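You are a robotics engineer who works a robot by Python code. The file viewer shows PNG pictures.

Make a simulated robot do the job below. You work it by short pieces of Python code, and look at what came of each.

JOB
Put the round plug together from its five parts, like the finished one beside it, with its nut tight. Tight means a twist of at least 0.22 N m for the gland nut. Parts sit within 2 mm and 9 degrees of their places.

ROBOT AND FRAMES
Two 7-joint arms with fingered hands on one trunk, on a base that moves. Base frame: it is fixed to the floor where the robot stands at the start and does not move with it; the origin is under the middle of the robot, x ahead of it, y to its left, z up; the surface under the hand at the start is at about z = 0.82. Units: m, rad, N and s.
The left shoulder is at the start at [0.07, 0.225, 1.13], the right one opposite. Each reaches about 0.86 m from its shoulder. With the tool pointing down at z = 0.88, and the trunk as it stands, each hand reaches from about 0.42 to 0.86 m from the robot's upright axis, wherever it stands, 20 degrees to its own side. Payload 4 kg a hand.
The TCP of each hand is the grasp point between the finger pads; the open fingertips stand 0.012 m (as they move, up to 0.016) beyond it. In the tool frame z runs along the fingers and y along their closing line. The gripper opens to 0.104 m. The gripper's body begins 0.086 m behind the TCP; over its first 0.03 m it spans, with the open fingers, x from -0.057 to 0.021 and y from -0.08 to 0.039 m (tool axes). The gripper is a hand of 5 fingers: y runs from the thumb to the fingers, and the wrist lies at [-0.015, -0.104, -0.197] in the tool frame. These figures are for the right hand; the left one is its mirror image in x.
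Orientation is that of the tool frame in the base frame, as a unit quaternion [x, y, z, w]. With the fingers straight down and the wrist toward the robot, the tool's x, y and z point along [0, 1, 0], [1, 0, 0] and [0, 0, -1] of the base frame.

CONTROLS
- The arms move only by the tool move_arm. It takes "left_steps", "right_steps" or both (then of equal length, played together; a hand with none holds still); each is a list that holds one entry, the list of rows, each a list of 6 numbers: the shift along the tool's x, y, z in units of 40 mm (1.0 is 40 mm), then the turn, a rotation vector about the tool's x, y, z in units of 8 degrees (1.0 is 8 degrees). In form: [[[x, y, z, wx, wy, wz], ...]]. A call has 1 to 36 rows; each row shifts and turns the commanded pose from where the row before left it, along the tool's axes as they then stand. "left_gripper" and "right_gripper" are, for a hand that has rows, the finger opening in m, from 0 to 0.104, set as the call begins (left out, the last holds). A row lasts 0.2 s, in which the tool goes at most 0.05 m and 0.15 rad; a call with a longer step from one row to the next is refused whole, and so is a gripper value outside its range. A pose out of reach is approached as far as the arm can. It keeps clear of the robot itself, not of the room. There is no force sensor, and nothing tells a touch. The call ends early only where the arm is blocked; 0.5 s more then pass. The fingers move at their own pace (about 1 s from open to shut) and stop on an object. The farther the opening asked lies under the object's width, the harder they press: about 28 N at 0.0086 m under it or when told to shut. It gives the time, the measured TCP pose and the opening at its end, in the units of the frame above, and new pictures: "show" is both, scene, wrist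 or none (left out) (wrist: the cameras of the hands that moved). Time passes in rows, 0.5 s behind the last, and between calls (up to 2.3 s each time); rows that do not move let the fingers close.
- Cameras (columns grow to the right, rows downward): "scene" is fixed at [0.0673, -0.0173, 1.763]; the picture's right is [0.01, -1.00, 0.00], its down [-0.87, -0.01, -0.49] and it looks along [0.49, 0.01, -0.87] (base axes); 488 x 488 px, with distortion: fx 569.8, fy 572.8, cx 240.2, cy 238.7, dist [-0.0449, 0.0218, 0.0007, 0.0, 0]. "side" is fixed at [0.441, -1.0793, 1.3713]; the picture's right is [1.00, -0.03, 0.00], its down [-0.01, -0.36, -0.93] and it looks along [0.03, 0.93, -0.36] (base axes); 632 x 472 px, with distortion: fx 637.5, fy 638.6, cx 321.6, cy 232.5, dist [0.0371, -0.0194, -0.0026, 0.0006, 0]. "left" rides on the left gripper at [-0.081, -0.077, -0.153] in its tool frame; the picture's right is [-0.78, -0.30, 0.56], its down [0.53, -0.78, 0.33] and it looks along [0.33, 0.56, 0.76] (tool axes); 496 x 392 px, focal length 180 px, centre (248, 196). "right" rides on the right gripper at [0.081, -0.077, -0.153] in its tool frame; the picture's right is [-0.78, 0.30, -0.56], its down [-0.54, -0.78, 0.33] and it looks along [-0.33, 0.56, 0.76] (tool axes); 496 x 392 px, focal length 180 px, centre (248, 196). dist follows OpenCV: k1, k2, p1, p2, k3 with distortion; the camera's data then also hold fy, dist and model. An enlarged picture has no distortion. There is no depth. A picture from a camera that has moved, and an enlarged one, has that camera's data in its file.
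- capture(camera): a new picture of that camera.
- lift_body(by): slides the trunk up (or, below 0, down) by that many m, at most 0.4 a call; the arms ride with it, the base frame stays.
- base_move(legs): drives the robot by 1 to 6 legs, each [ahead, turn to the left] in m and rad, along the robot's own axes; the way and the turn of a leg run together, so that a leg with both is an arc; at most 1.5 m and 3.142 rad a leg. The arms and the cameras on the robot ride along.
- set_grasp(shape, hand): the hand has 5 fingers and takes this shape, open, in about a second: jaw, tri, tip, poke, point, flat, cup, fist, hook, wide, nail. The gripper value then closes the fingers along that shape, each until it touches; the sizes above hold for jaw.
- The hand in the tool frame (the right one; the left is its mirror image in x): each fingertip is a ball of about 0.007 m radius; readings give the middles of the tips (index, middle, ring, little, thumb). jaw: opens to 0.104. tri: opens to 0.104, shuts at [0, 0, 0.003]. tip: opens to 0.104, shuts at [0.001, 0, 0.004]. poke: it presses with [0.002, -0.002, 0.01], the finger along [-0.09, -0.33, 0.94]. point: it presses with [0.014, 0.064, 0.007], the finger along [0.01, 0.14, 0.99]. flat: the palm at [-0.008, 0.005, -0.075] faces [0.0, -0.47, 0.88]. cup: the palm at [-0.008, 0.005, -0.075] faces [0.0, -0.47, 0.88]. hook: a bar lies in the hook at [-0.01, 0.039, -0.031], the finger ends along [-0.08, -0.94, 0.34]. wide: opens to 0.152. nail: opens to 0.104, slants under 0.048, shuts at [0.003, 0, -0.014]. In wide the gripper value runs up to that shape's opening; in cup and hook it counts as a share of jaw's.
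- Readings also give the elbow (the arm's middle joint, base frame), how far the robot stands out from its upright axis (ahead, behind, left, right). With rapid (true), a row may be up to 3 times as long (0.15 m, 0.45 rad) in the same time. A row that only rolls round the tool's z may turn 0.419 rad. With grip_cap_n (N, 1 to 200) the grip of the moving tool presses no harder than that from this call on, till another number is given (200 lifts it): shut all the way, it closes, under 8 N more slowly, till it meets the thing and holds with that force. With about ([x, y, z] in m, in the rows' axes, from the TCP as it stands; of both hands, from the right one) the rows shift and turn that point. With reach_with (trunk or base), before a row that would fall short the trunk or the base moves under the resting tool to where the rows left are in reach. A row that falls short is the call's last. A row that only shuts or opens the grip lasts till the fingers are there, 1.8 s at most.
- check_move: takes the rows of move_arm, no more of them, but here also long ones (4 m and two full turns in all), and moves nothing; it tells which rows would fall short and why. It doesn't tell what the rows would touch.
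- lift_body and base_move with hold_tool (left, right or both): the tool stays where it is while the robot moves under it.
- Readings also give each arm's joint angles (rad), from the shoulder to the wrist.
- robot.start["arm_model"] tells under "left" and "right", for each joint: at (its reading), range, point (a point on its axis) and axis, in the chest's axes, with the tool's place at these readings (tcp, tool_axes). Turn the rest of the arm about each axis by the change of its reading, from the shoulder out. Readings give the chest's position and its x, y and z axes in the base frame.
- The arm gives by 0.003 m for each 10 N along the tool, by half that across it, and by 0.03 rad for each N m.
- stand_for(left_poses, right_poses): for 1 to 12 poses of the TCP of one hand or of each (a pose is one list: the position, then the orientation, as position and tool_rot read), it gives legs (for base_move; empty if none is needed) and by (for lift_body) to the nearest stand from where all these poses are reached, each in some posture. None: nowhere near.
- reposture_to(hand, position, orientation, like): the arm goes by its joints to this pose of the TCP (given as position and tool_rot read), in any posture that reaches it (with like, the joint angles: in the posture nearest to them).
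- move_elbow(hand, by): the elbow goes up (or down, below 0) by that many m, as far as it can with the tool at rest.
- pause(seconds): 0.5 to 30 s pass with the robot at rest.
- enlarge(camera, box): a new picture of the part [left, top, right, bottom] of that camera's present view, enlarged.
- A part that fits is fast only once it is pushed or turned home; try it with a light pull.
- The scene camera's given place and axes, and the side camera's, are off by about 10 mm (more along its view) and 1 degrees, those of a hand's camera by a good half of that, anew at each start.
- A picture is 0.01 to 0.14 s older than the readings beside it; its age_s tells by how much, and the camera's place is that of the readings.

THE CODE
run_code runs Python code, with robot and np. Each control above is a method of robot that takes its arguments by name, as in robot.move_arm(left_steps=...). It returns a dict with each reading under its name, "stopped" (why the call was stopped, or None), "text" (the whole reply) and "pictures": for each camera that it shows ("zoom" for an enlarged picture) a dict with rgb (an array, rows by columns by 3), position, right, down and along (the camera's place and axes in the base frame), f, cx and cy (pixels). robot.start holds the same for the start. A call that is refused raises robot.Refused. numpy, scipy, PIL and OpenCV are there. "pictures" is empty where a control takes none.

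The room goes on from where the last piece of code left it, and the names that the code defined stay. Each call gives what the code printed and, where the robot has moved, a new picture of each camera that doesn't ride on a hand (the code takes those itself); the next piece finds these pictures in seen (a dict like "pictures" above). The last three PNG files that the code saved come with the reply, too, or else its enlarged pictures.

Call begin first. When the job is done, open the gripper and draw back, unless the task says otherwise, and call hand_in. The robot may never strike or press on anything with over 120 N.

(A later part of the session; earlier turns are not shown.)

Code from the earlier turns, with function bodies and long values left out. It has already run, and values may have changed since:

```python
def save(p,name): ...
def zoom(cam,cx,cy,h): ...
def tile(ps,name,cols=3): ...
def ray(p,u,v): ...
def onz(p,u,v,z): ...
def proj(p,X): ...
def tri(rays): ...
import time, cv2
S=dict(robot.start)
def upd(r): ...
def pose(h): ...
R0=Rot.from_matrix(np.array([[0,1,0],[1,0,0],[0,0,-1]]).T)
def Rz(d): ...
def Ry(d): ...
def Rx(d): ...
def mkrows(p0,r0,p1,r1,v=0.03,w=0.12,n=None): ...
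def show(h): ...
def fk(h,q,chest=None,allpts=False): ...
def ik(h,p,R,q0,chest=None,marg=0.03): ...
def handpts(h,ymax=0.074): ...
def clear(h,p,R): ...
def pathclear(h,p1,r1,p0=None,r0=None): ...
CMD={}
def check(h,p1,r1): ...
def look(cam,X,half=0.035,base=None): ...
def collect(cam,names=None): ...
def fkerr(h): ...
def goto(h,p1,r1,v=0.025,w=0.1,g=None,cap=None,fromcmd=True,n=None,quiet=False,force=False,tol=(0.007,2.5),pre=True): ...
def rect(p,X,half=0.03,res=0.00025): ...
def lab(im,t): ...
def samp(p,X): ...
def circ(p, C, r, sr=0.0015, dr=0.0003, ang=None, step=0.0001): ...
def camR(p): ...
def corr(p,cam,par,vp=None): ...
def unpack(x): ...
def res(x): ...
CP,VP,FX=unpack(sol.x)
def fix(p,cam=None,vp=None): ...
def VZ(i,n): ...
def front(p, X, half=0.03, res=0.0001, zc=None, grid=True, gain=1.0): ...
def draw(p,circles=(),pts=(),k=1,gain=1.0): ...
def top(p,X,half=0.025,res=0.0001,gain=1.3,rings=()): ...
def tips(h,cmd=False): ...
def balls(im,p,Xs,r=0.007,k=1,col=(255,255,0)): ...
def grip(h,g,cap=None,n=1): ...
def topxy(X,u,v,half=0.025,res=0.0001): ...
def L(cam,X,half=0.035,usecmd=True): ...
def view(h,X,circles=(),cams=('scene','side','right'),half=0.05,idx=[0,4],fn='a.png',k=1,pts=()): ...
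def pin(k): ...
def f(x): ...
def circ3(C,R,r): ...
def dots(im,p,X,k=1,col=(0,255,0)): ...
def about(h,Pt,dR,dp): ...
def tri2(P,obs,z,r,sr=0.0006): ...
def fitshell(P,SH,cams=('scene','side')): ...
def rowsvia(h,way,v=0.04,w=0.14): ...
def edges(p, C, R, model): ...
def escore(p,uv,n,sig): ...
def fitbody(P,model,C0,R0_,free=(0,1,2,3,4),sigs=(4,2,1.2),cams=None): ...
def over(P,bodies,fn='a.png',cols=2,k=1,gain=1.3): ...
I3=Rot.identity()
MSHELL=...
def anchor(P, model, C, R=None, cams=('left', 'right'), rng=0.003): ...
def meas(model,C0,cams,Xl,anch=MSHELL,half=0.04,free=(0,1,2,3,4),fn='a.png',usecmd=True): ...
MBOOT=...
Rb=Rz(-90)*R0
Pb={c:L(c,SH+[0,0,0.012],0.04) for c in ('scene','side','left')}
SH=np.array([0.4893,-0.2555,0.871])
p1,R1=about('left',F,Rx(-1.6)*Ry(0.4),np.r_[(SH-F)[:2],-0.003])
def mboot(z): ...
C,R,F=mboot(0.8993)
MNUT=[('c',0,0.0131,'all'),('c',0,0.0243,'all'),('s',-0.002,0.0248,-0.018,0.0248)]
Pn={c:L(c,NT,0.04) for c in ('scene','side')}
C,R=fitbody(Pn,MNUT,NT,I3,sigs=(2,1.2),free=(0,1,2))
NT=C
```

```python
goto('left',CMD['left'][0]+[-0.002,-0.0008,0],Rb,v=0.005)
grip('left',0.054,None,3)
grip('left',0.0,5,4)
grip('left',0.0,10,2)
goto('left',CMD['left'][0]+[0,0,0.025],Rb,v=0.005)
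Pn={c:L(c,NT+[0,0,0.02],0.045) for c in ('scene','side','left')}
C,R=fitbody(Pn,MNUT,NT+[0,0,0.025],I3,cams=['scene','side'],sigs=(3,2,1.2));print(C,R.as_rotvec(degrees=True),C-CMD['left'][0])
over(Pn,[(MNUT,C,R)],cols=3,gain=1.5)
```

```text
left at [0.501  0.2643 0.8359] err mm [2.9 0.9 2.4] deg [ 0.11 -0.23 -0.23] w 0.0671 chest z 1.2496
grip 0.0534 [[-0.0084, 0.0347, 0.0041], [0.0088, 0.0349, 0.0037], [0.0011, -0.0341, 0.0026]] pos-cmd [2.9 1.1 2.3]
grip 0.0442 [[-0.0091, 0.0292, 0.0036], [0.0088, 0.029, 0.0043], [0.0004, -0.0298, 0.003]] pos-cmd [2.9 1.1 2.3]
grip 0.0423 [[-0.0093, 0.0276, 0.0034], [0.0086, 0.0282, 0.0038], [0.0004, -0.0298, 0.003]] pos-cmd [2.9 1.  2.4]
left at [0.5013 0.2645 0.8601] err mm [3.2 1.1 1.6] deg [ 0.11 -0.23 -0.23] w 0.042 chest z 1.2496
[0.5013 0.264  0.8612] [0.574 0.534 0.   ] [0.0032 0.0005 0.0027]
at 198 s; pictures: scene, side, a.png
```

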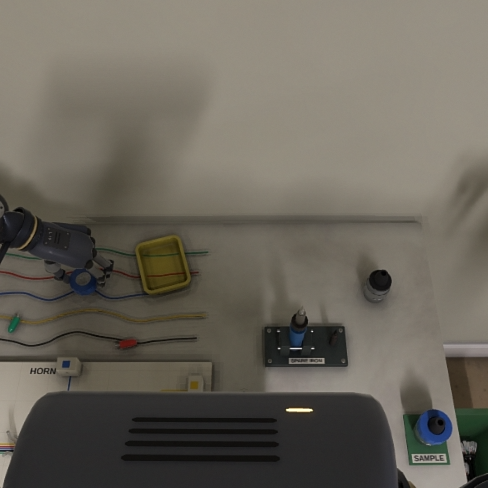

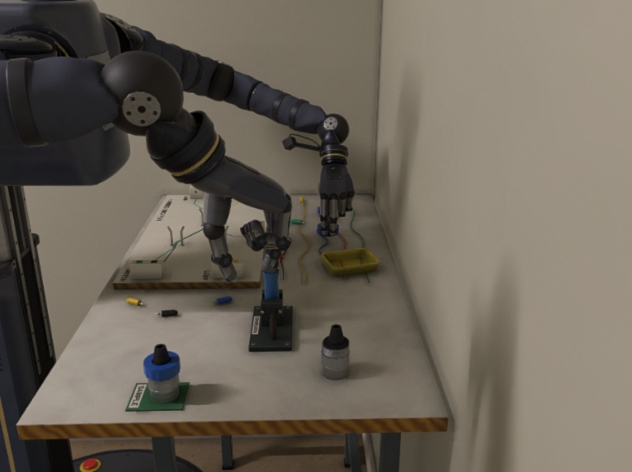

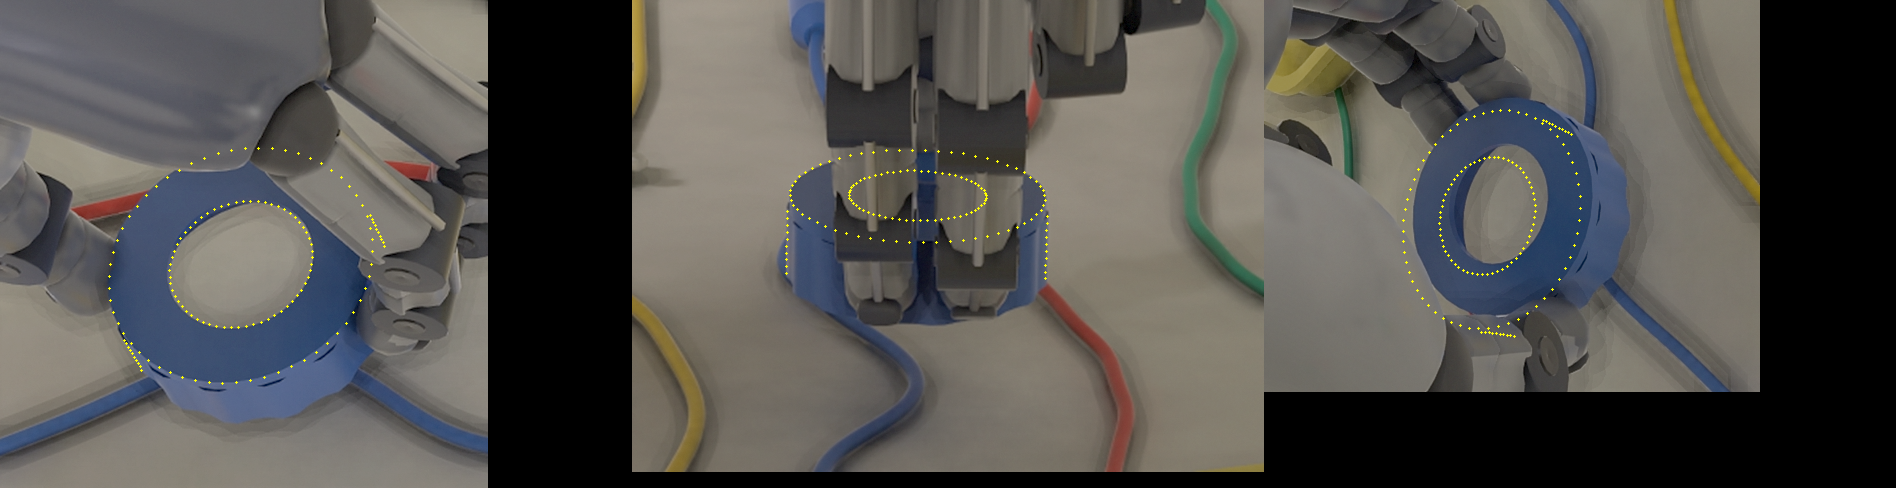

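```python
goto('left',[0.50,0.26,0.97],Rb,v=0.015)
goto('left',[0.505,-0.2,0.99],Rz(-85)*R0,v=0.025)
Rn=Rz(-85)*R0
goto('left',[SH[0]-0.001,SH[1]-0.0003,0.935],Rn,v=0.012)
def mnut(z,cams=('scene','side'),free=(0,1,2,3,4),fn='a.png',extra=(),sigs=(4,2,1.2),xy=None):
    xy=SH if xy is None else xy
    Pn={c:L(c,[xy[0],xy[1],(z+0.85)/2],0.048) for c in tuple(cams)+tuple(extra)}
    C,R=fitbody(Pn,MNUT,np.array([xy[0],xy[1],z]),I3,free=free,cams=list(cams),sigs=sigs);F=C+R.apply([0,0,-0.018])
    print('top',((C-SH)*1000).round(2),'tilt',R.as_rotvec(degrees=True).round(2),'bottom',((F-SH)*1000).round(2))
    if extra: anchor(Pn,MNUT,C,R,cams=extra,rng=0.004)
    over(Pn,[(MSHELL,SH,I3),(MNUT,C,R)],fn,cols=len(Pn),gain=1.5);return C,R,F,Pn
C,R,F,Pn=mnut(0.937,extra=('left',))
```

```text
left at [0.5014 0.2571 0.9705] err mm [ 1.4 -2.9  0.5] deg [-0.    0.11 -0.23] w 0.042 chest z 1.2493
left at [ 0.5041 -0.1996  0.9918] err mm [-0.9  0.4  1.8] deg [-0.22 -0.24 -0.53] w 0.0422 chest z 1.2472
left at [ 0.4887 -0.2561  0.9361] err mm [ 0.4 -0.3  1.1] deg [-0.21 -0.35 -0.07] w 0.0422 chest z 1.2516
top [-0.56 -1.36 63.44] tilt [1.47 3.48 0.  ] bottom [-1.65 -0.9  45.48]
left anchor [ 0.43 -0.72]
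at 206 s; pictures: scene, side, a.png
```

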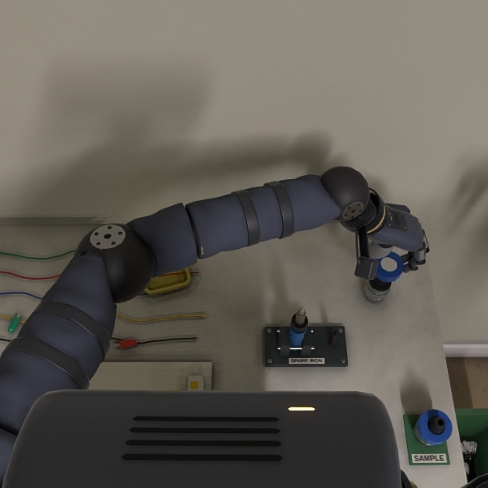

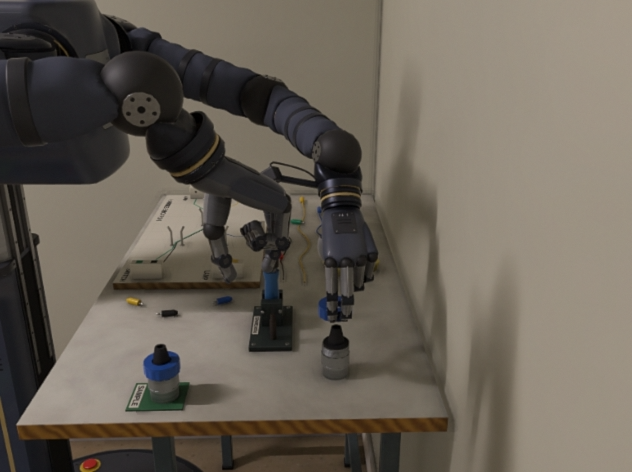

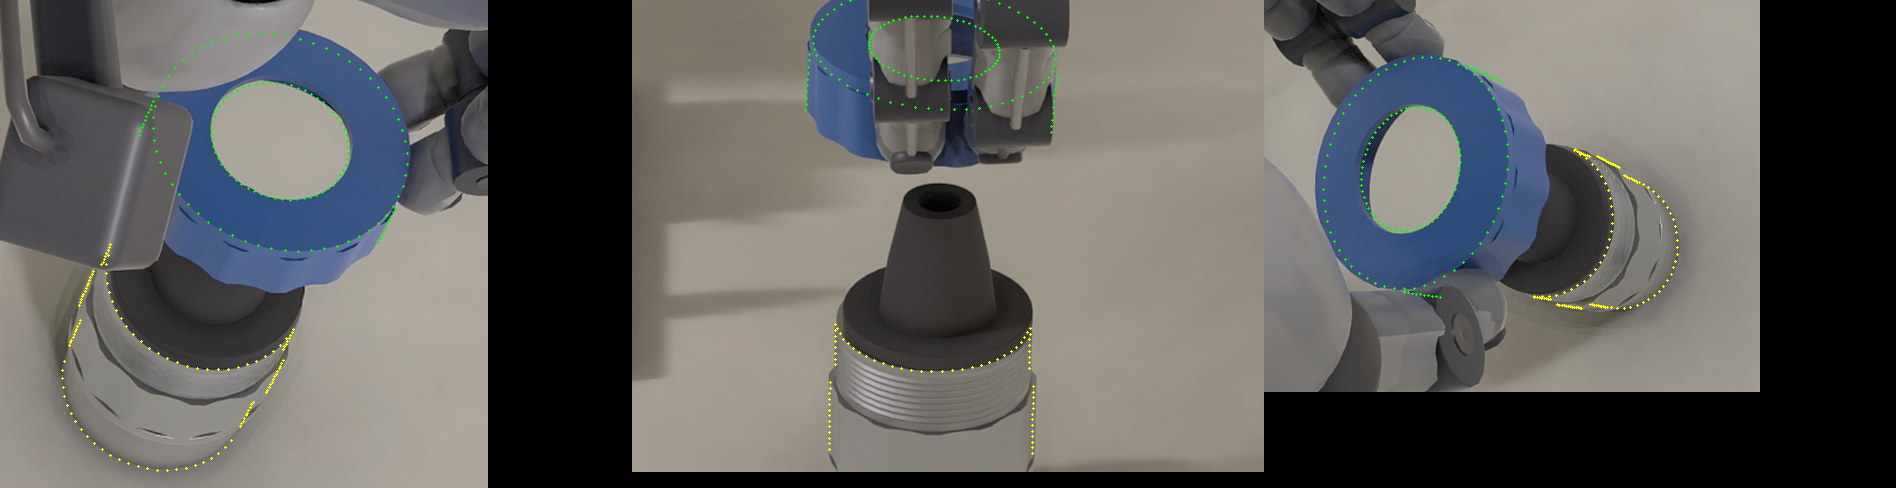

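```python
goto('left',[SH[0]-0.0003,SH[1]+0.0002,0.8965],Rn,v=0.005)
C,R,F,Pn=mnut(0.899,extra=('left',),free=(0,1,2),sigs=(3,2,1.2))
C,R=fitbody(Pn,MNUT,C,I3,sigs=(1.2,));F=C+R.apply([0,0,-0.018]);print('top',((C-SH)*1000).round(2),'tilt',R.as_rotvec(degrees=True).round(2),'bottom',((F-SH)*1000).round(2))
over(Pn,[(MSHELL,SH,I3),(MNUT,C,R)],cols=3,gain=1.5)
```

```text
left at [ 0.4896 -0.254   0.8974] err mm [0.6 1.3 0.9] deg [-0.21 -0.35 -0.07] w 0.0422 chest z 1.2516
top [-0.94  0.87 29.19] tilt [0. 0. 0.] bottom [-0.94  0.87 11.19]
left anchor [ 1.   -0.62]
top [-0.92  0.85 29.07] tilt [0.05 0.93 0.  ] bottom [-1.21  0.86 11.07]
at 208 s; pictures: scene, side, a.png
```

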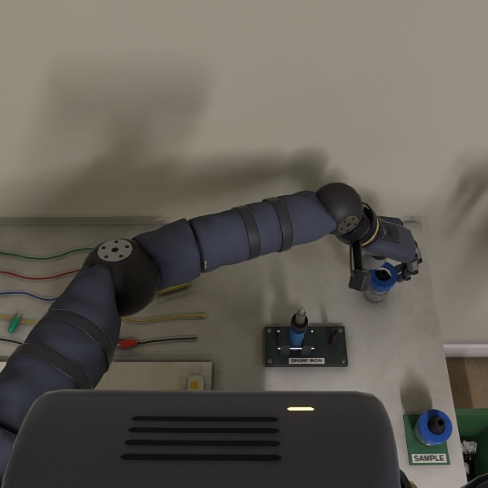

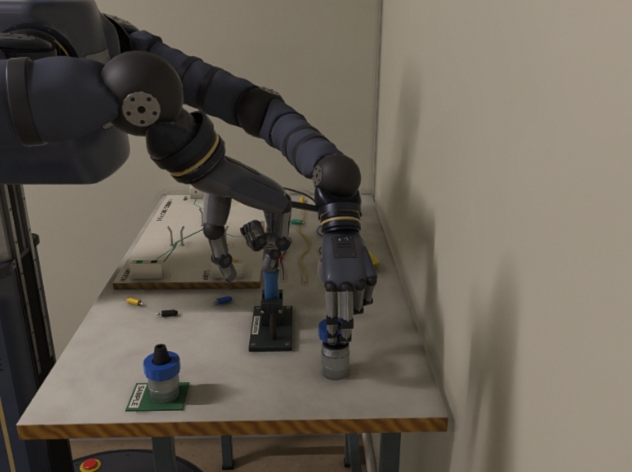

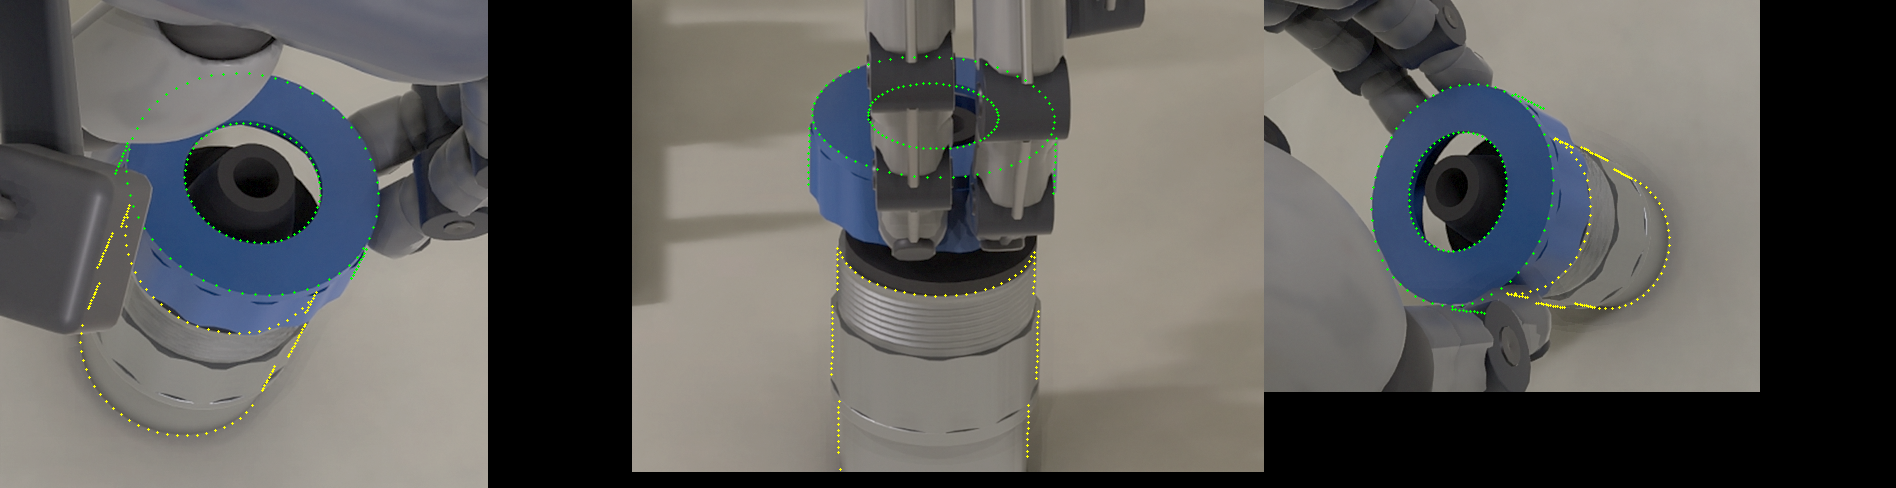

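```python
def mn(z,cams=('scene','side'),extra=('left',),fn='a.png',xy=None):
    xy=SH if xy is None else xy
    Pn={c:L(c,[xy[0],xy[1],(z+0.85)/2],0.048) for c in tuple(cams)+tuple(extra)}
    best=None
    for dz in (-0.0015,0,0.0015):
        C,R=fitbody(Pn,MNUT,np.array([xy[0],xy[1],z+dz]),I3,free=(0,1,2),cams=list(cams),sigs=(2.5,1.2))
        s=sum(escore(Pn[c],*edges(Pn[c],C,R,MNUT),1.2) for c in cams)
        if best is None or s>best[0]: best=(s,C)
    C=best[1]
    if extra: anchor(Pn,MNUT,C,I3,cams=extra,rng=0.004)
    C,R=fitbody(Pn,MNUT,C,I3,sigs=(1.2,));F=C+R.apply([0,0,-0.018])
    print('top',((C-SH)*1000).round(2),'tilt',R.as_rotvec(degrees=True).round(2),'bottom',((F-SH)*1000).round(2))
    over(Pn,[(MSHELL,SH,I3),(MNUT,C,R)],fn,cols=len(Pn),gain=1.5);return C,R,F,Pn
tgt=SH+[0.00045,-0.00015,0]
p1,R1=about('left',F,Ry(-0.8),np.r_[(tgt-F)[:2],-0.0065]);goto('left',p1,R1,v=0.002)
C,R,F,Pn=mn(C[2]-0.0065)
goto('left',CMD['left'][0]+np.r_[(tgt-F)[:2]*0.7,-0.003],R1,v=0.001)
C,R,F,Pn=mn(C[2]-0.003)
goto('left',CMD['left'][0]+np.r_[(tgt-F)[:2]*0.5,-0.002],R1,v=0.001)
C,R,F,Pn=mn(C[2]-0.002)
```

```text
left at [ 0.4906 -0.2561  0.8911] err mm [0.1 0.2 1.1] deg [ 0.03  0.11 -0.07] w 0.0425 chest z 1.2516
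left anchor [ 1.22 -0.51]
top [ 1.96 -0.61 21.84] tilt [ 0.28 -0.41  0.  ] bottom [ 2.09 -0.52  3.84]
left at [ 0.4884 -0.256   0.8872] err mm [-0.9  0.1  0.2] deg [ 0.03  0.11 -0.07] w 0.042 chest z 1.2516
left anchor [ 0.15 -0.55]
top [-0.31 -0.97 18.84] tilt [-0.07 -0.37  0.  ] bottom [-0.19 -0.99  0.84]
left at [ 0.489  -0.2557  0.8864] err mm [-0.6 -0.1  1.4] deg [ 0.03  0.11 -0.07] w 0.0426 chest z 1.2516
left anchor [ 0.42 -0.95]
top [-0.7  -0.45 16.28] tilt [-0.62 -0.14  0.  ] bottom [-0.66 -0.64 -1.72]
at 211 s; pictures: scene, side, a.png
```

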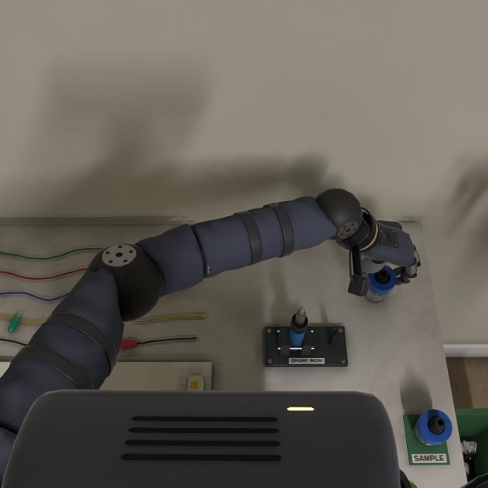

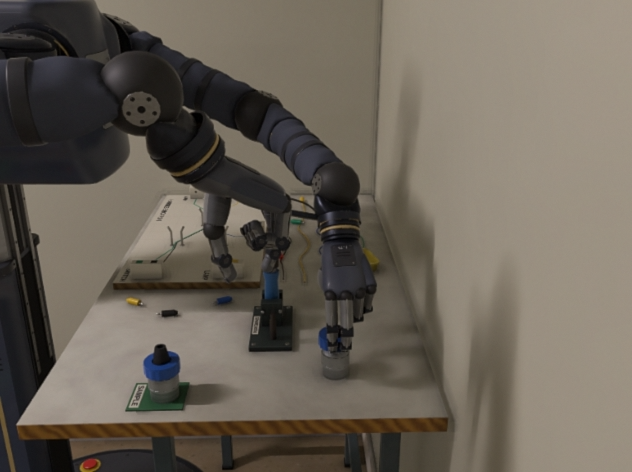

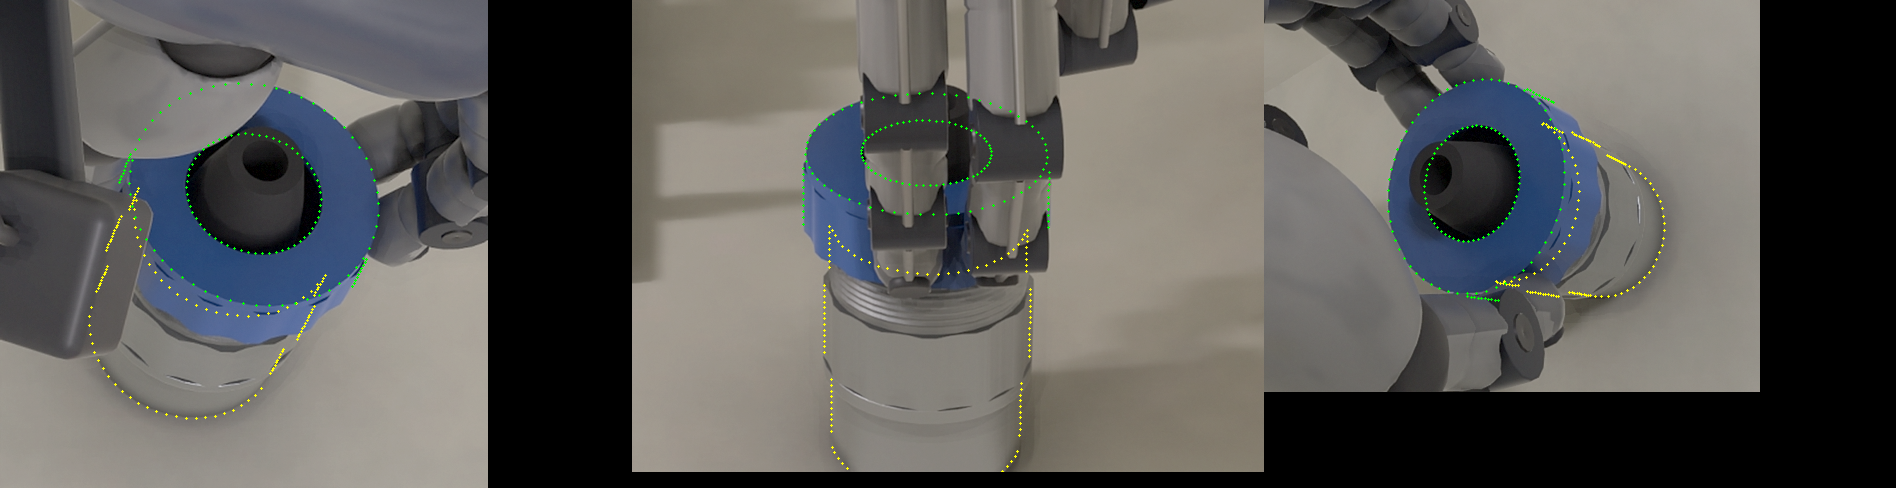

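```python
Ps={c:L(c,FX['samptop']-[0,0,0.03],0.05) for c in ('scene','side')}
Cs,Rs=fitbody(Ps,MNUT,np.r_[FX['samptop'][:2],0.8795],I3,free=(0,1,2),sigs=(2,1.2));Cb_,_=fitbody(Ps,MBOOT[:2],FX['samptop'],I3,free=(0,1,2),sigs=(1.2,))
print('sample nut top',Cs,'boot top',Cb_,'diff',(Cb_-Cs)*1000)
for k in range(3):
    z=C[2]
    goto('left',CMD['left'][0]+np.r_[(SH-F)[:2]*0.3,-0.0015],R1,v=0.001)
    C,R,F,Pn=mn(z-0.001)
    if z-C[2]<0.0006: break
```

```text
sample nut top [ 0.2437 -0.309   0.88  ] boot top [ 0.2437 -0.3091  0.902 ] diff [-0.015 -0.11  21.999]
left at [ 0.4895 -0.2567  0.8849] err mm [-0.3 -1.3  1.4] deg [ 0.03  0.11 -0.07] w 0.0426 chest z 1.2516
left anchor [ 0.43 -0.38]
top [-0.16 -0.25 15.69] tilt [-0.24 -0.15  0.  ] bottom [-0.11 -0.32 -2.31]
at 212 s; pictures: scene, side, a.png
```

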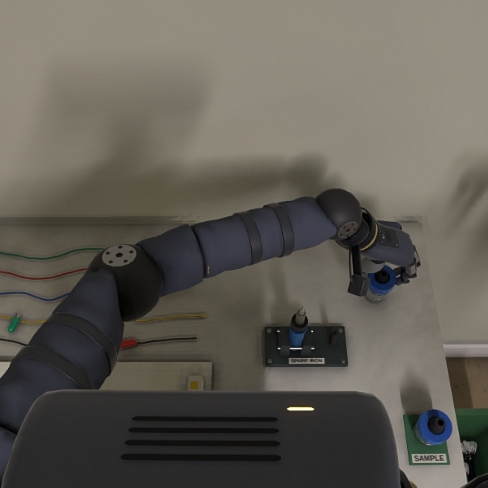

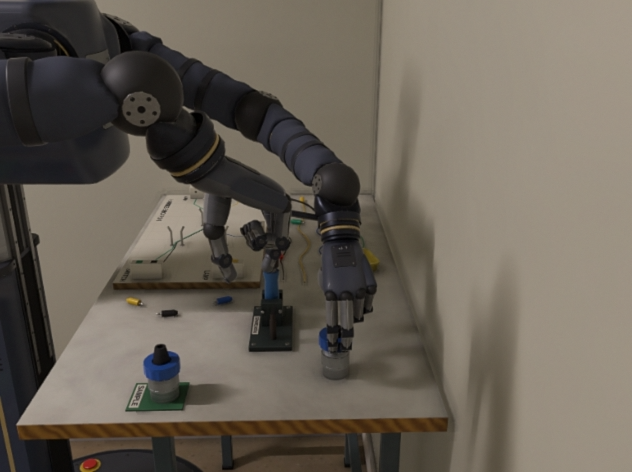

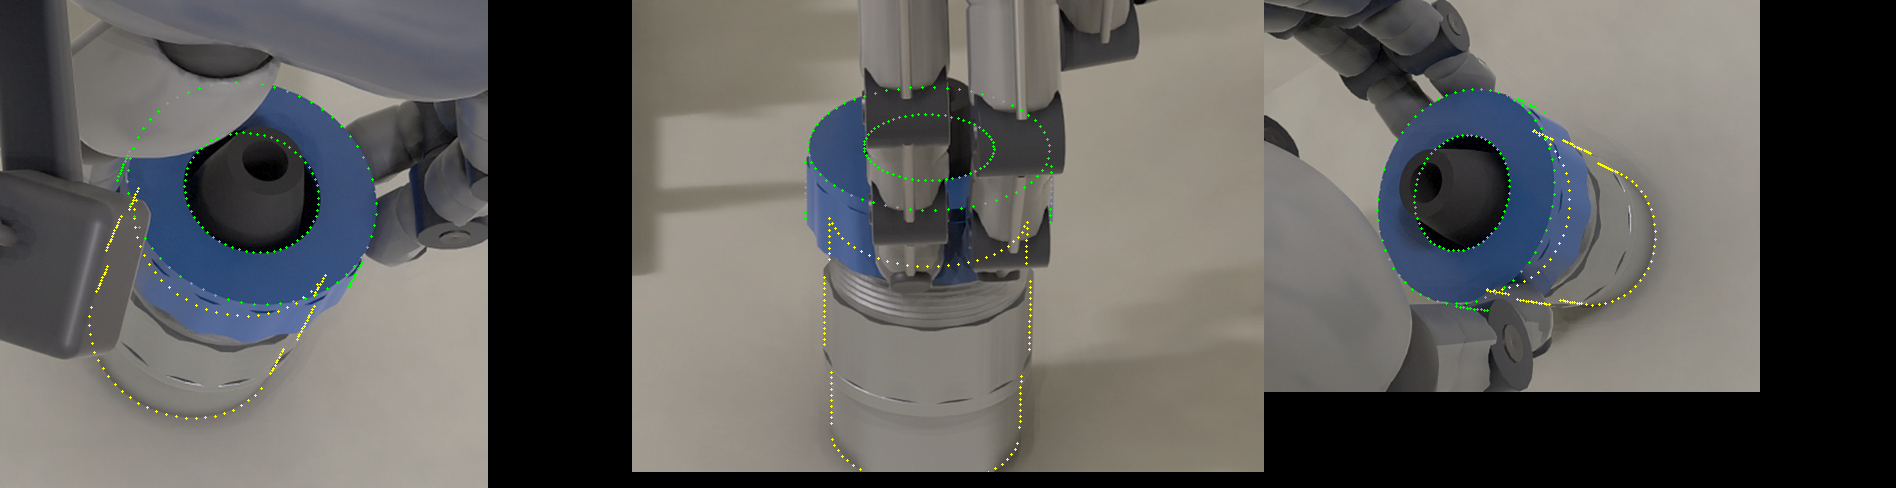

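```python
goto('left',CMD['left'][0]+[0,0,-0.0012],R1,v=0.001)
C,R,F,Pn=mn(C[2],fn='b.png')
p1,R2=about('left',C,Rz(-25),[0,0,-0.0002])
print(pathclear('left',p1,R2))
goto('left',p1,R2,w=0.05)
C,R,F,Pn=mn(C[2])
```

```text
left at [ 0.4911 -0.2556  0.8832] err mm [ 1.3 -0.2  0.9] deg [ 0.03  0.11 -0.07] w 0.0426 chest z 1.2516
left anchor [ 0.74 -0.44]
top [ 0.33 -0.29 13.83] tilt [-0.23 -0.26  0.  ] bottom [ 0.41 -0.36 -4.17]
[0.0459 0.0367 0.0507]
Traceback (most recent call last):
  File "code54", line 6, in <module>
    goto('left',p1,R2,w=0.05)
    ~~~~^^^^^^^^^^^^^^^^^^^^^
  File "code12", line 11, in goto
    if 'every row is in reach' not in t: raise Exception(t)
                                         ^^^^^^^^^^^^^^^^^^
Exception: left hand would fall short: row 5 (row 5: the arm would meet the robot's body; short by 0.001 m and 0.087 rad; the last pose is in reach with the trunk moved by -0.05 m; with reach_with the robot looks for a place from which the rows are in reach)
left fingertips at the last pose, as now bent (base frame): [[0.471, -0.279, 0.879], [0.488, -0.284, 0.88], [0.514, -0.259, 0.95], [0.525, -0.262, 0.955], [0.499, -0.227, 0.88]]
at 212 s; pictures: scene, side, b.png
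```

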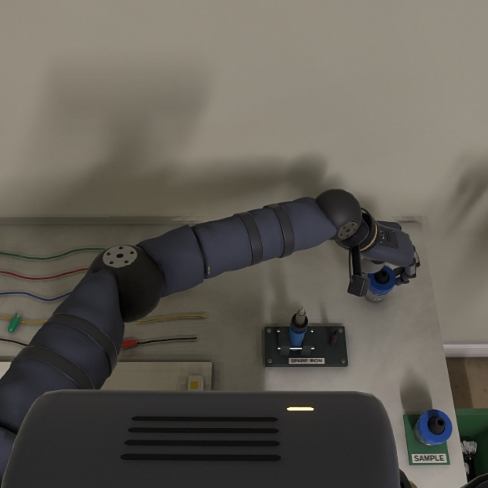

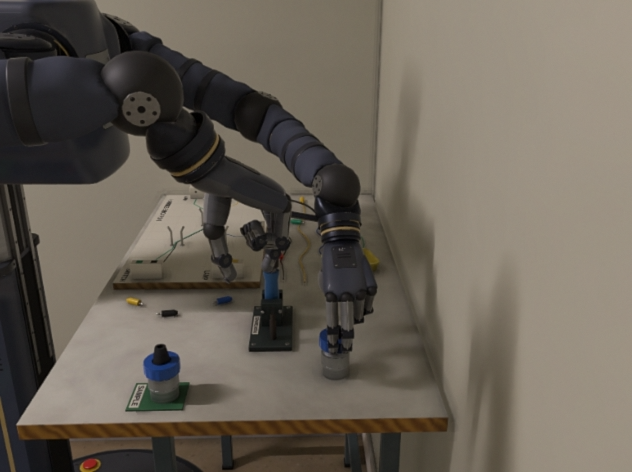

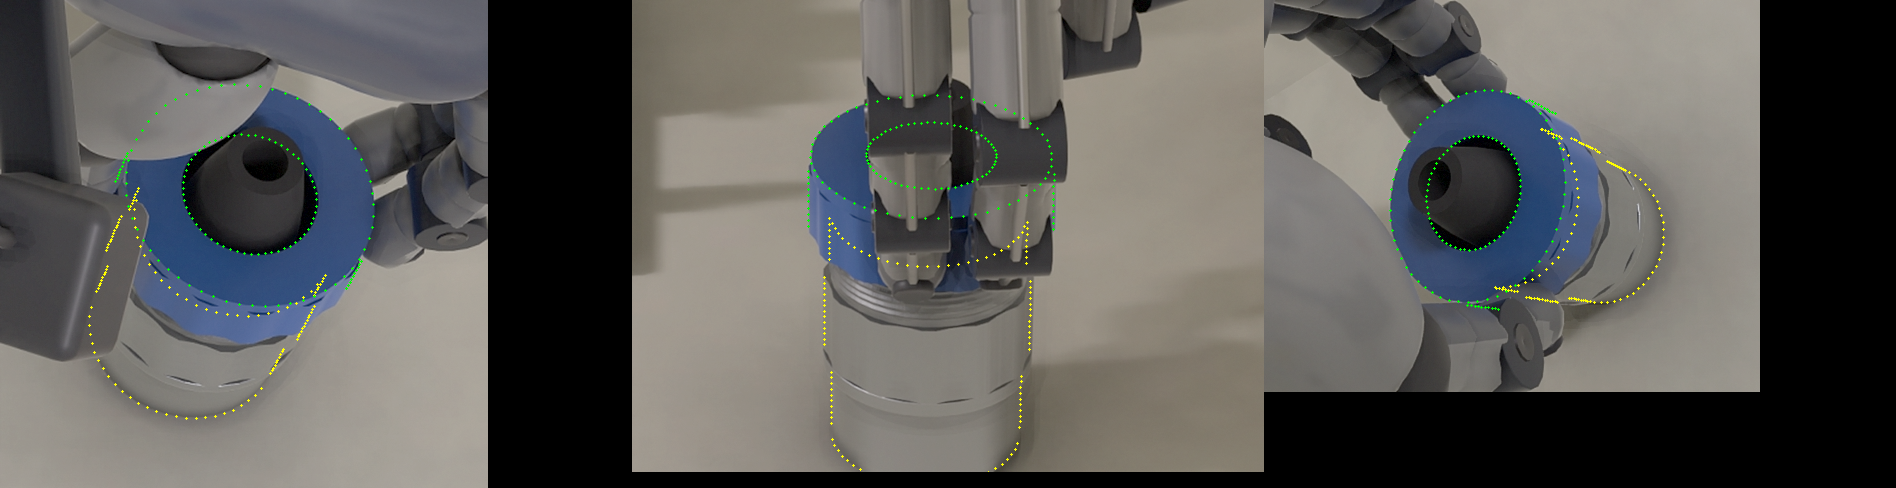

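```python
hist=[C[2]]
for k in range(6):
    goto('left',CMD['left'][0]+[0,0,-0.0012],R1,v=0.001)
    C,R,F,Pn=mn(C[2]-0.0008);hist.append(C[2])
    if len(hist)>2 and hist[-3]-hist[-1]<0.001: break
```

```text
left at [ 0.4892 -0.2558  0.8819] err mm [-0.6 -0.4  0.8] deg [ 0.03  0.11 -0.07] w 0.0426 chest z 1.2516
left anchor [ 0.34 -1.42]
top [-0.68 -0.02 12.33] tilt [-0.25 -0.31  0.  ] bottom [-0.59 -0.1  -5.67]
left at [ 0.4893 -0.2558  0.8819] err mm [-0.5 -0.4  2. ] deg [ 0.03  0.11 -0.07] w 0.0421 chest z 1.2516
left anchor [ 0.29 -0.78]
top [-0.22  0.03 12.19] tilt [ 0.   -0.52  0.  ] bottom [-0.06  0.03 -5.81]
left at [ 0.4895 -0.2544  0.8813] err mm [-0.3  1.   2.6] deg [ 0.03  0.11 -0.07] w 0.0421 chest z 1.2516
left anchor [ 0.64 -0.69]
top [-0.14  0.12 10.55] tilt [-0.41 -0.98  0.  ] bottom [ 0.17 -0.01 -7.45]
left at [ 0.4896 -0.2555  0.8809] err mm [-0.2 -0.1  3.4] deg [ 0.03  0.11 -0.07] w 0.0427 chest z 1.2516
left anchor [0.58 0.02]
top [ 0.07 -0.24 10.1 ] tilt [-0.2   0.21  0.  ] bottom [ 0.   -0.31 -7.9 ]
left at [ 0.4897 -0.2555  0.8805] err mm [-0.1 -0.1  4.2] deg [-0.08 -0.01 -0.07] w 0.0427 chest z 1.2524
left anchor [0.63 0.55]
top [ 0.19 -0.19 10.02] tilt [-0.21  0.44  0.  ] bottom [ 0.05 -0.25 -7.97]
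at 216 s; pictures: scene, side, a.png
```

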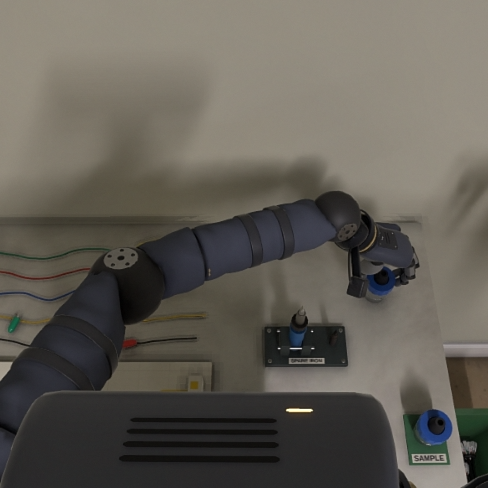

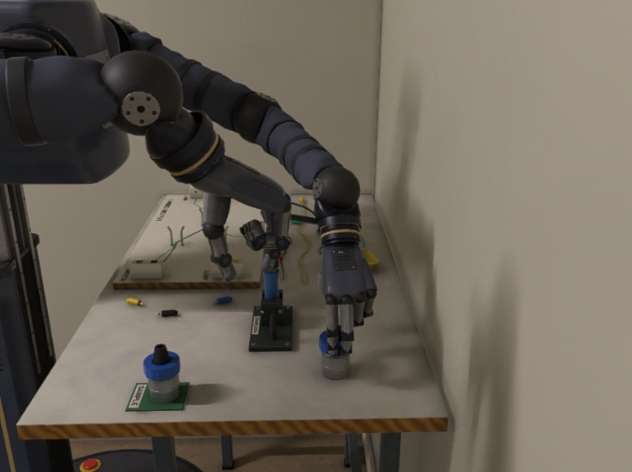

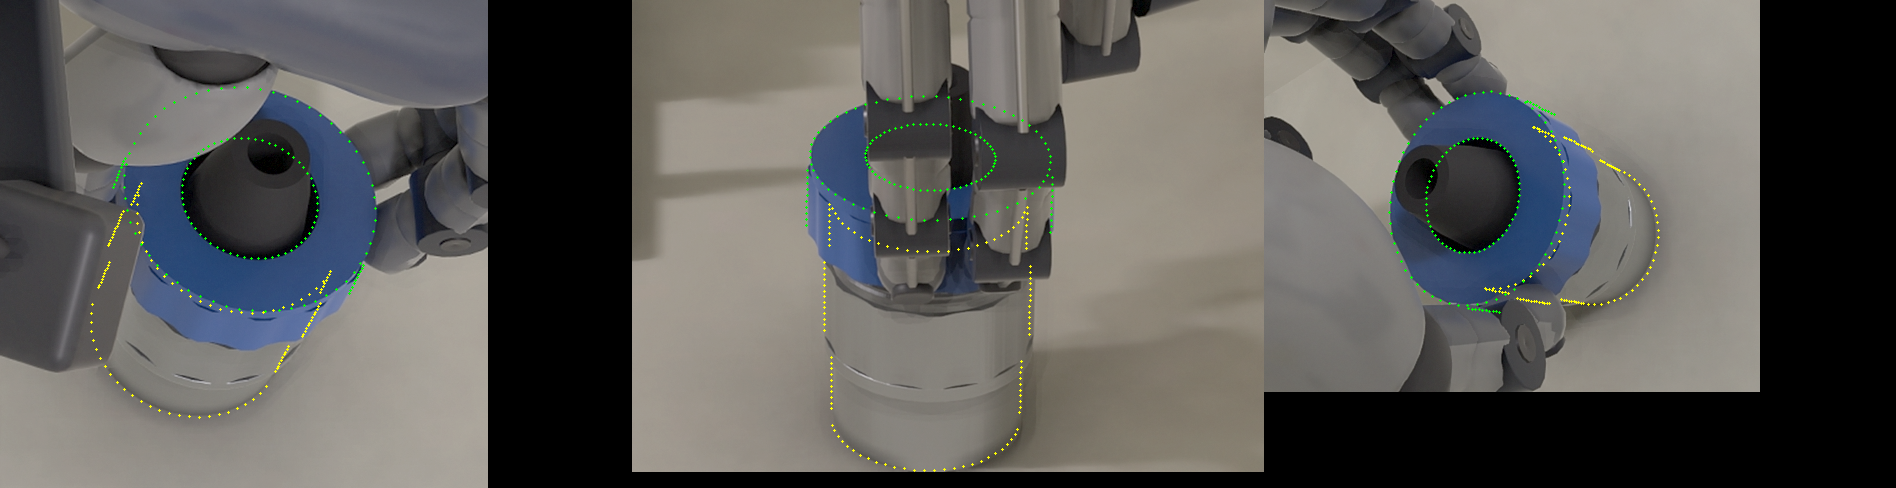

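```python
p1,R2=about('left',C,Rz(-16),[0,0,0.0005])
goto('left',p1,R2,w=0.05)
C,R,F,Pn=mn(C[2],fn='b.png')
goto('left',CMD['left'][0]+[0,0,0.0015],R2,v=0.001)
grip('left',0.066,None,4)
goto('left',CMD['left'][0]+[0,0,0.05],R2,v=0.008)
goto('left',[0.505,-0.18,1.0],Rb,v=0.02)
goto('left',[0.49,0.15,1.03],Rz(-70)*R0,v=0.03)
C,R,F,Pn=mn(C[2],extra=())
```

```text
left at [ 0.4892 -0.2565  0.8804] err mm [-0.7 -1.   3.6] deg [-0.19  0.12 -0.14] w 0.0419 chest z 1.2524
left anchor [-0.83 -0.43]
top [-1.15 -0.52  9.7 ] tilt [ 0.65 -0.77  0.  ] bottom [-0.91 -0.32 -8.3 ]
left at [ 0.4894 -0.2562  0.8806] err mm [-0.5 -0.7  2.3] deg [-0.19  0.12 -0.25] w 0.0417 chest z 1.2524
grip 0.068 [[-0.0095, 0.0395, 0.004], [0.0088, 0.0398, 0.0037], [-0.0003, -0.0413, 0.0037]] pos-cmd [-0.2 -0.5  2.3]
left at [ 0.4894 -0.2543  0.9297] err mm [-0.5  1.2  1.4] deg [ 0.03 -0.02 -0.14] w 0.068 chest z 1.2483
left at [ 0.5043 -0.1787  1.0025] err mm [-0.7  1.3  2.5] deg [ 0.   -0.23 -0.23] w 0.068 chest z 1.2537
left at [0.4928 0.1509 1.0275] err mm [ 2.8  0.9 -2.5] deg [-0.07 -0.25 -0.42] w 0.068 chest z 1.2515
top [-0.86  0.64 10.22] tilt [ 0.12 -0.47  0.  ] bottom [-0.71  0.68 -7.78]
at 226 s; pictures: scene, side, b.png, a.png
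```

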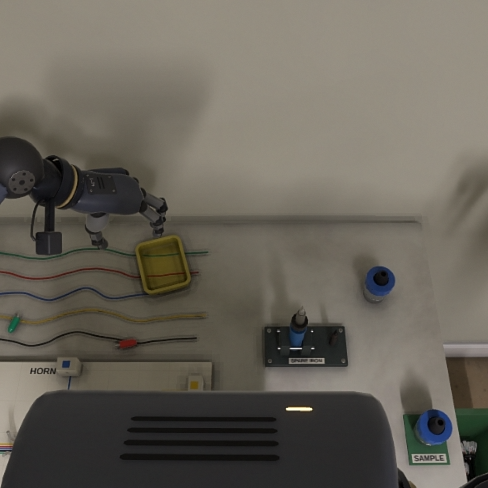

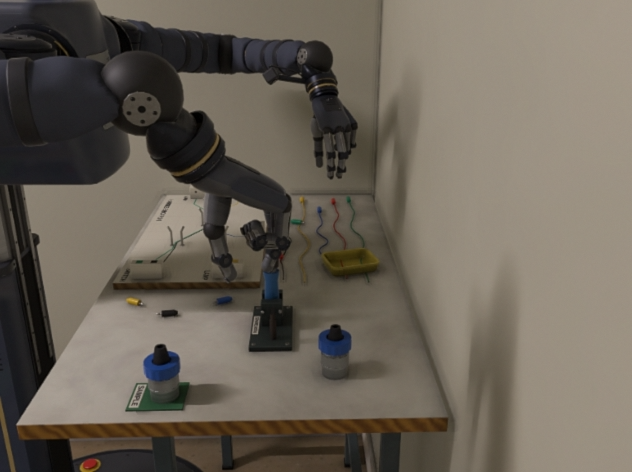

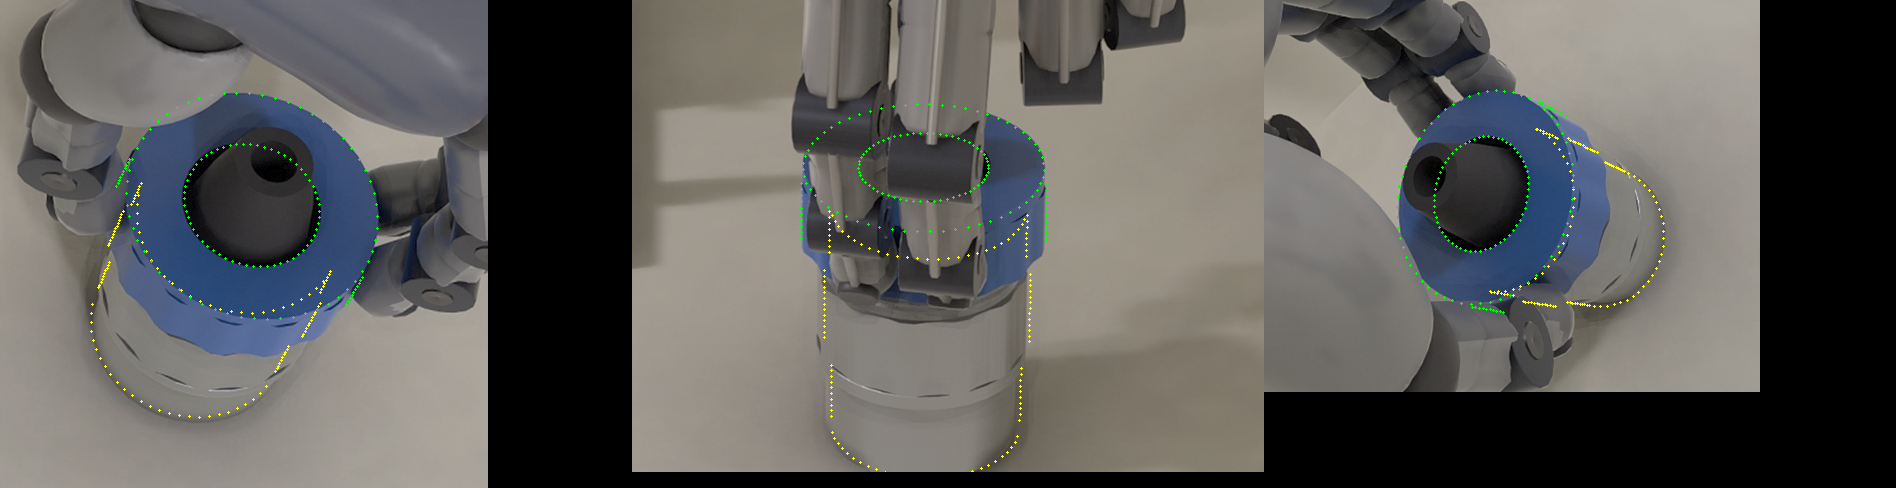

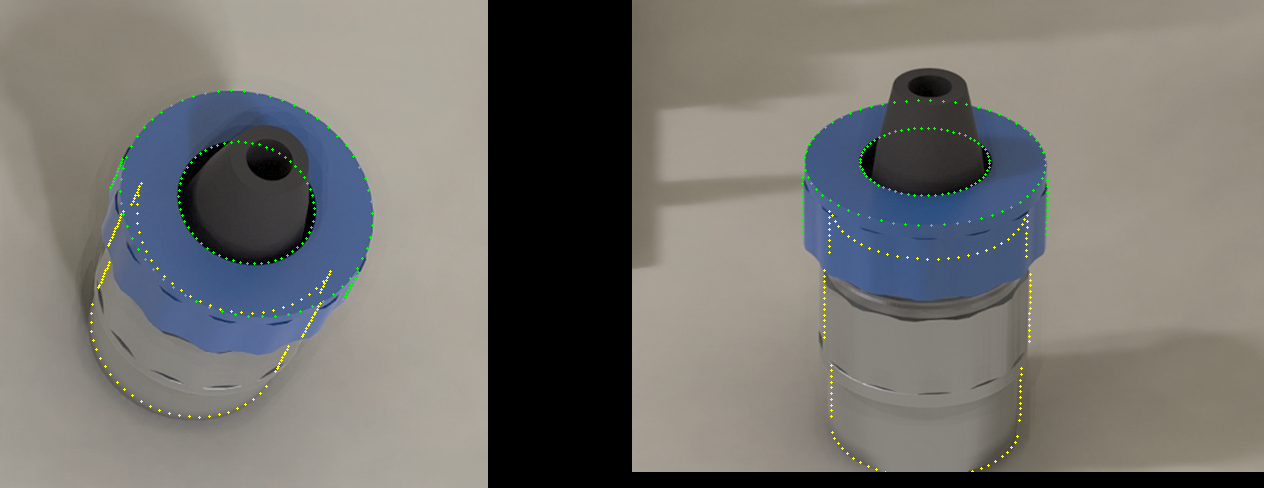

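```python
def unwrap(p,C,r,z0,z1,a0,a1,res=0.000125):
    a=np.radians(np.arange(a0,a1,0.25));z=np.arange(z1,z0,-res)
    X=np.stack([C[0]+r*np.cos(a)[None,:]+0*z[:,None],C[1]+r*np.sin(a)[None,:]+0*z[:,None],z[:,None]+0*a[None,:]],-1)
    uv=proj(p,X).astype(np.float32);im=cv2.remap(p['rgb'],uv[...,0]-.5,uv[...,1]-.5,cv2.INTER_CUBIC)
    im=np.ascontiguousarray(np.clip(255*(im/255.)**(1/1.3),0,255).astype(np.uint8))
    for k in range(int(np.ceil(a0/10))*10,int(a1),10):
        u=int((k-a0)*4);cv2.line(im,(u,0),(u,8),(0,255,0),1)
        if k%30==0: cv2.putText(im,str(k),(u-12,22),cv2.FONT_HERSHEY_SIMPLEX,0.4,(0,255,0),1)
    return im
SH0=SH.copy();SH=np.r_[C[:2],0.871]
tile([unwrap(Pb['side'],SH0,0.021,0.832,0.865,-170,-10),unwrap(Pb['scene'],SH0,0.021,0.832,0.865,70,230),unwrap(Pn['side'],SH,0.021,0.832,0.865,-170,-10),unwrap(Pn['scene'],SH,0.021,0.832,0.865,70,230)],'a.png',2)
```

```text
at 226 s; pictures: a.png
```

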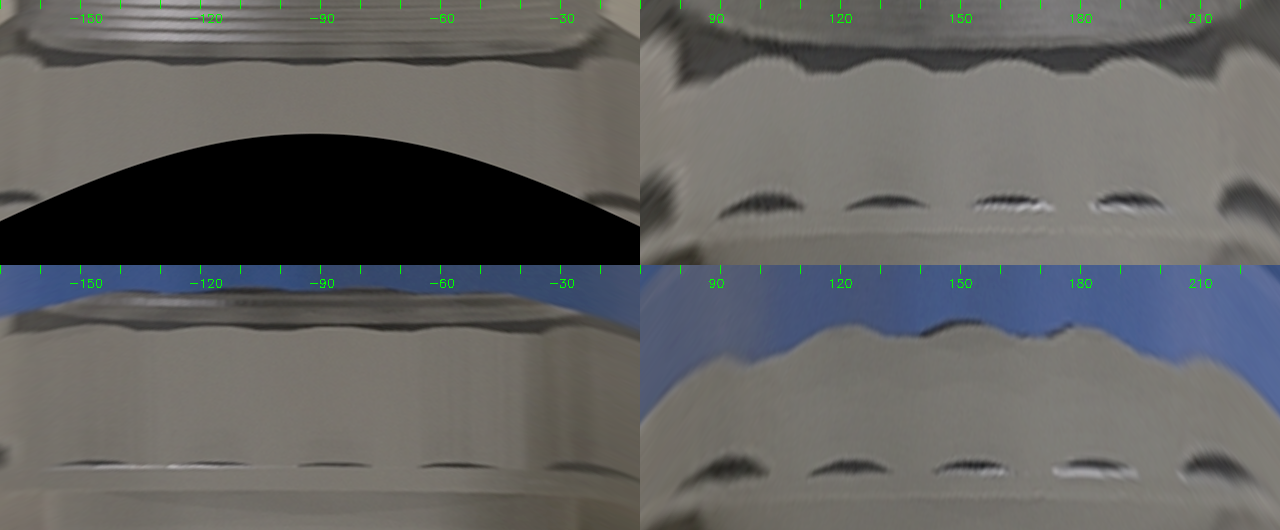

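```python
upd(robot.set_grasp(shape='tri',hand='right'))
CMD['right']=pose('right');show('right')
Rt=Rz(110)*R0
errs=[]
def sync(h,errs):
    e=np.mean(errs,0);CMD[h]=(CMD[h][0]+e,CMD[h][1]);print('sync',h,(e*1000).round(1))
goto('right',[0.47,-0.30,0.98],Rz(80)*R0,g=0.066)
goto('right',[SH[0],SH[1],0.95],Rt);errs.append(pose('right')[0]-CMD['right'][0])
for z in (0.94,0.93,0.92):
    goto('right',[SH[0],SH[1],z],Rt,v=0.01);errs.append(pose('right')[0]-CMD['right'][0])
sync('right',errs)
goto('right',[SH[0],SH[1],0.90],Rt,v=0.008)
goto('right',[SH[0],SH[1],0.8785],Rt,v=0.005);show('right')
P=view('right',SH,[(SH+[0,0,0.0102],0.0243)],half=0.06,idx=[0,1,4])
```

```text
right [ 0.3823 -0.4405  1.0816] rot vs R0 [-0.1566  0.0416 29.7427] w 0.1009 q [1.494, 1.873, -1.419, 2.068, 1.85, -1.019, -0.379] t 226.9
right at [ 0.4663 -0.2994  0.9777] err mm [-3.7  0.6 -2.3] deg [0.12 0.1  0.24] w 0.0666 chest z 1.2513
right at [ 0.4858 -0.2531  0.9457] err mm [-2.6  1.8 -4.3] deg [ 0.15 -0.21  0.15] w 0.0666 chest z 1.2467
right at [ 0.4846 -0.254   0.9367] err mm [-3.8  0.9 -3.3] deg [ 0.15 -0.21  0.15] w 0.0666 chest z 1.2467
right at [ 0.4856 -0.2526  0.9276] err mm [-2.8  2.3 -2.4] deg [ 0.15 -0.21  0.15] w 0.0666 chest z 1.2467
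right at [ 0.485  -0.2547  0.9177] err mm [-3.4  0.2 -2.3] deg [ 0.15 -0.21  0.15] w 0.0666 chest z 1.2467
sync right [-3.2  1.3 -3.1]
right at [ 0.4879 -0.2557  0.9018] err mm [-0.5 -0.8  1.8] deg [ 0.15 -0.21  0.15] w 0.0666 chest z 1.2524
right at [ 0.4896 -0.2555  0.8794] err mm [ 1.2 -0.6  0.9] deg [ 0.19 -0.43  0.15] w 0.0666 chest z 1.2524
right [ 0.4896 -0.2555  0.8794] rot vs R0 [ -0.4711  -0.0326 110.1488] w 0.0666 q [1.225, 0.918, -1.59, 1.405, 2.093, -1.211, -1.646] t 236.1
at 236 s; pictures: scene, side, a.png
```

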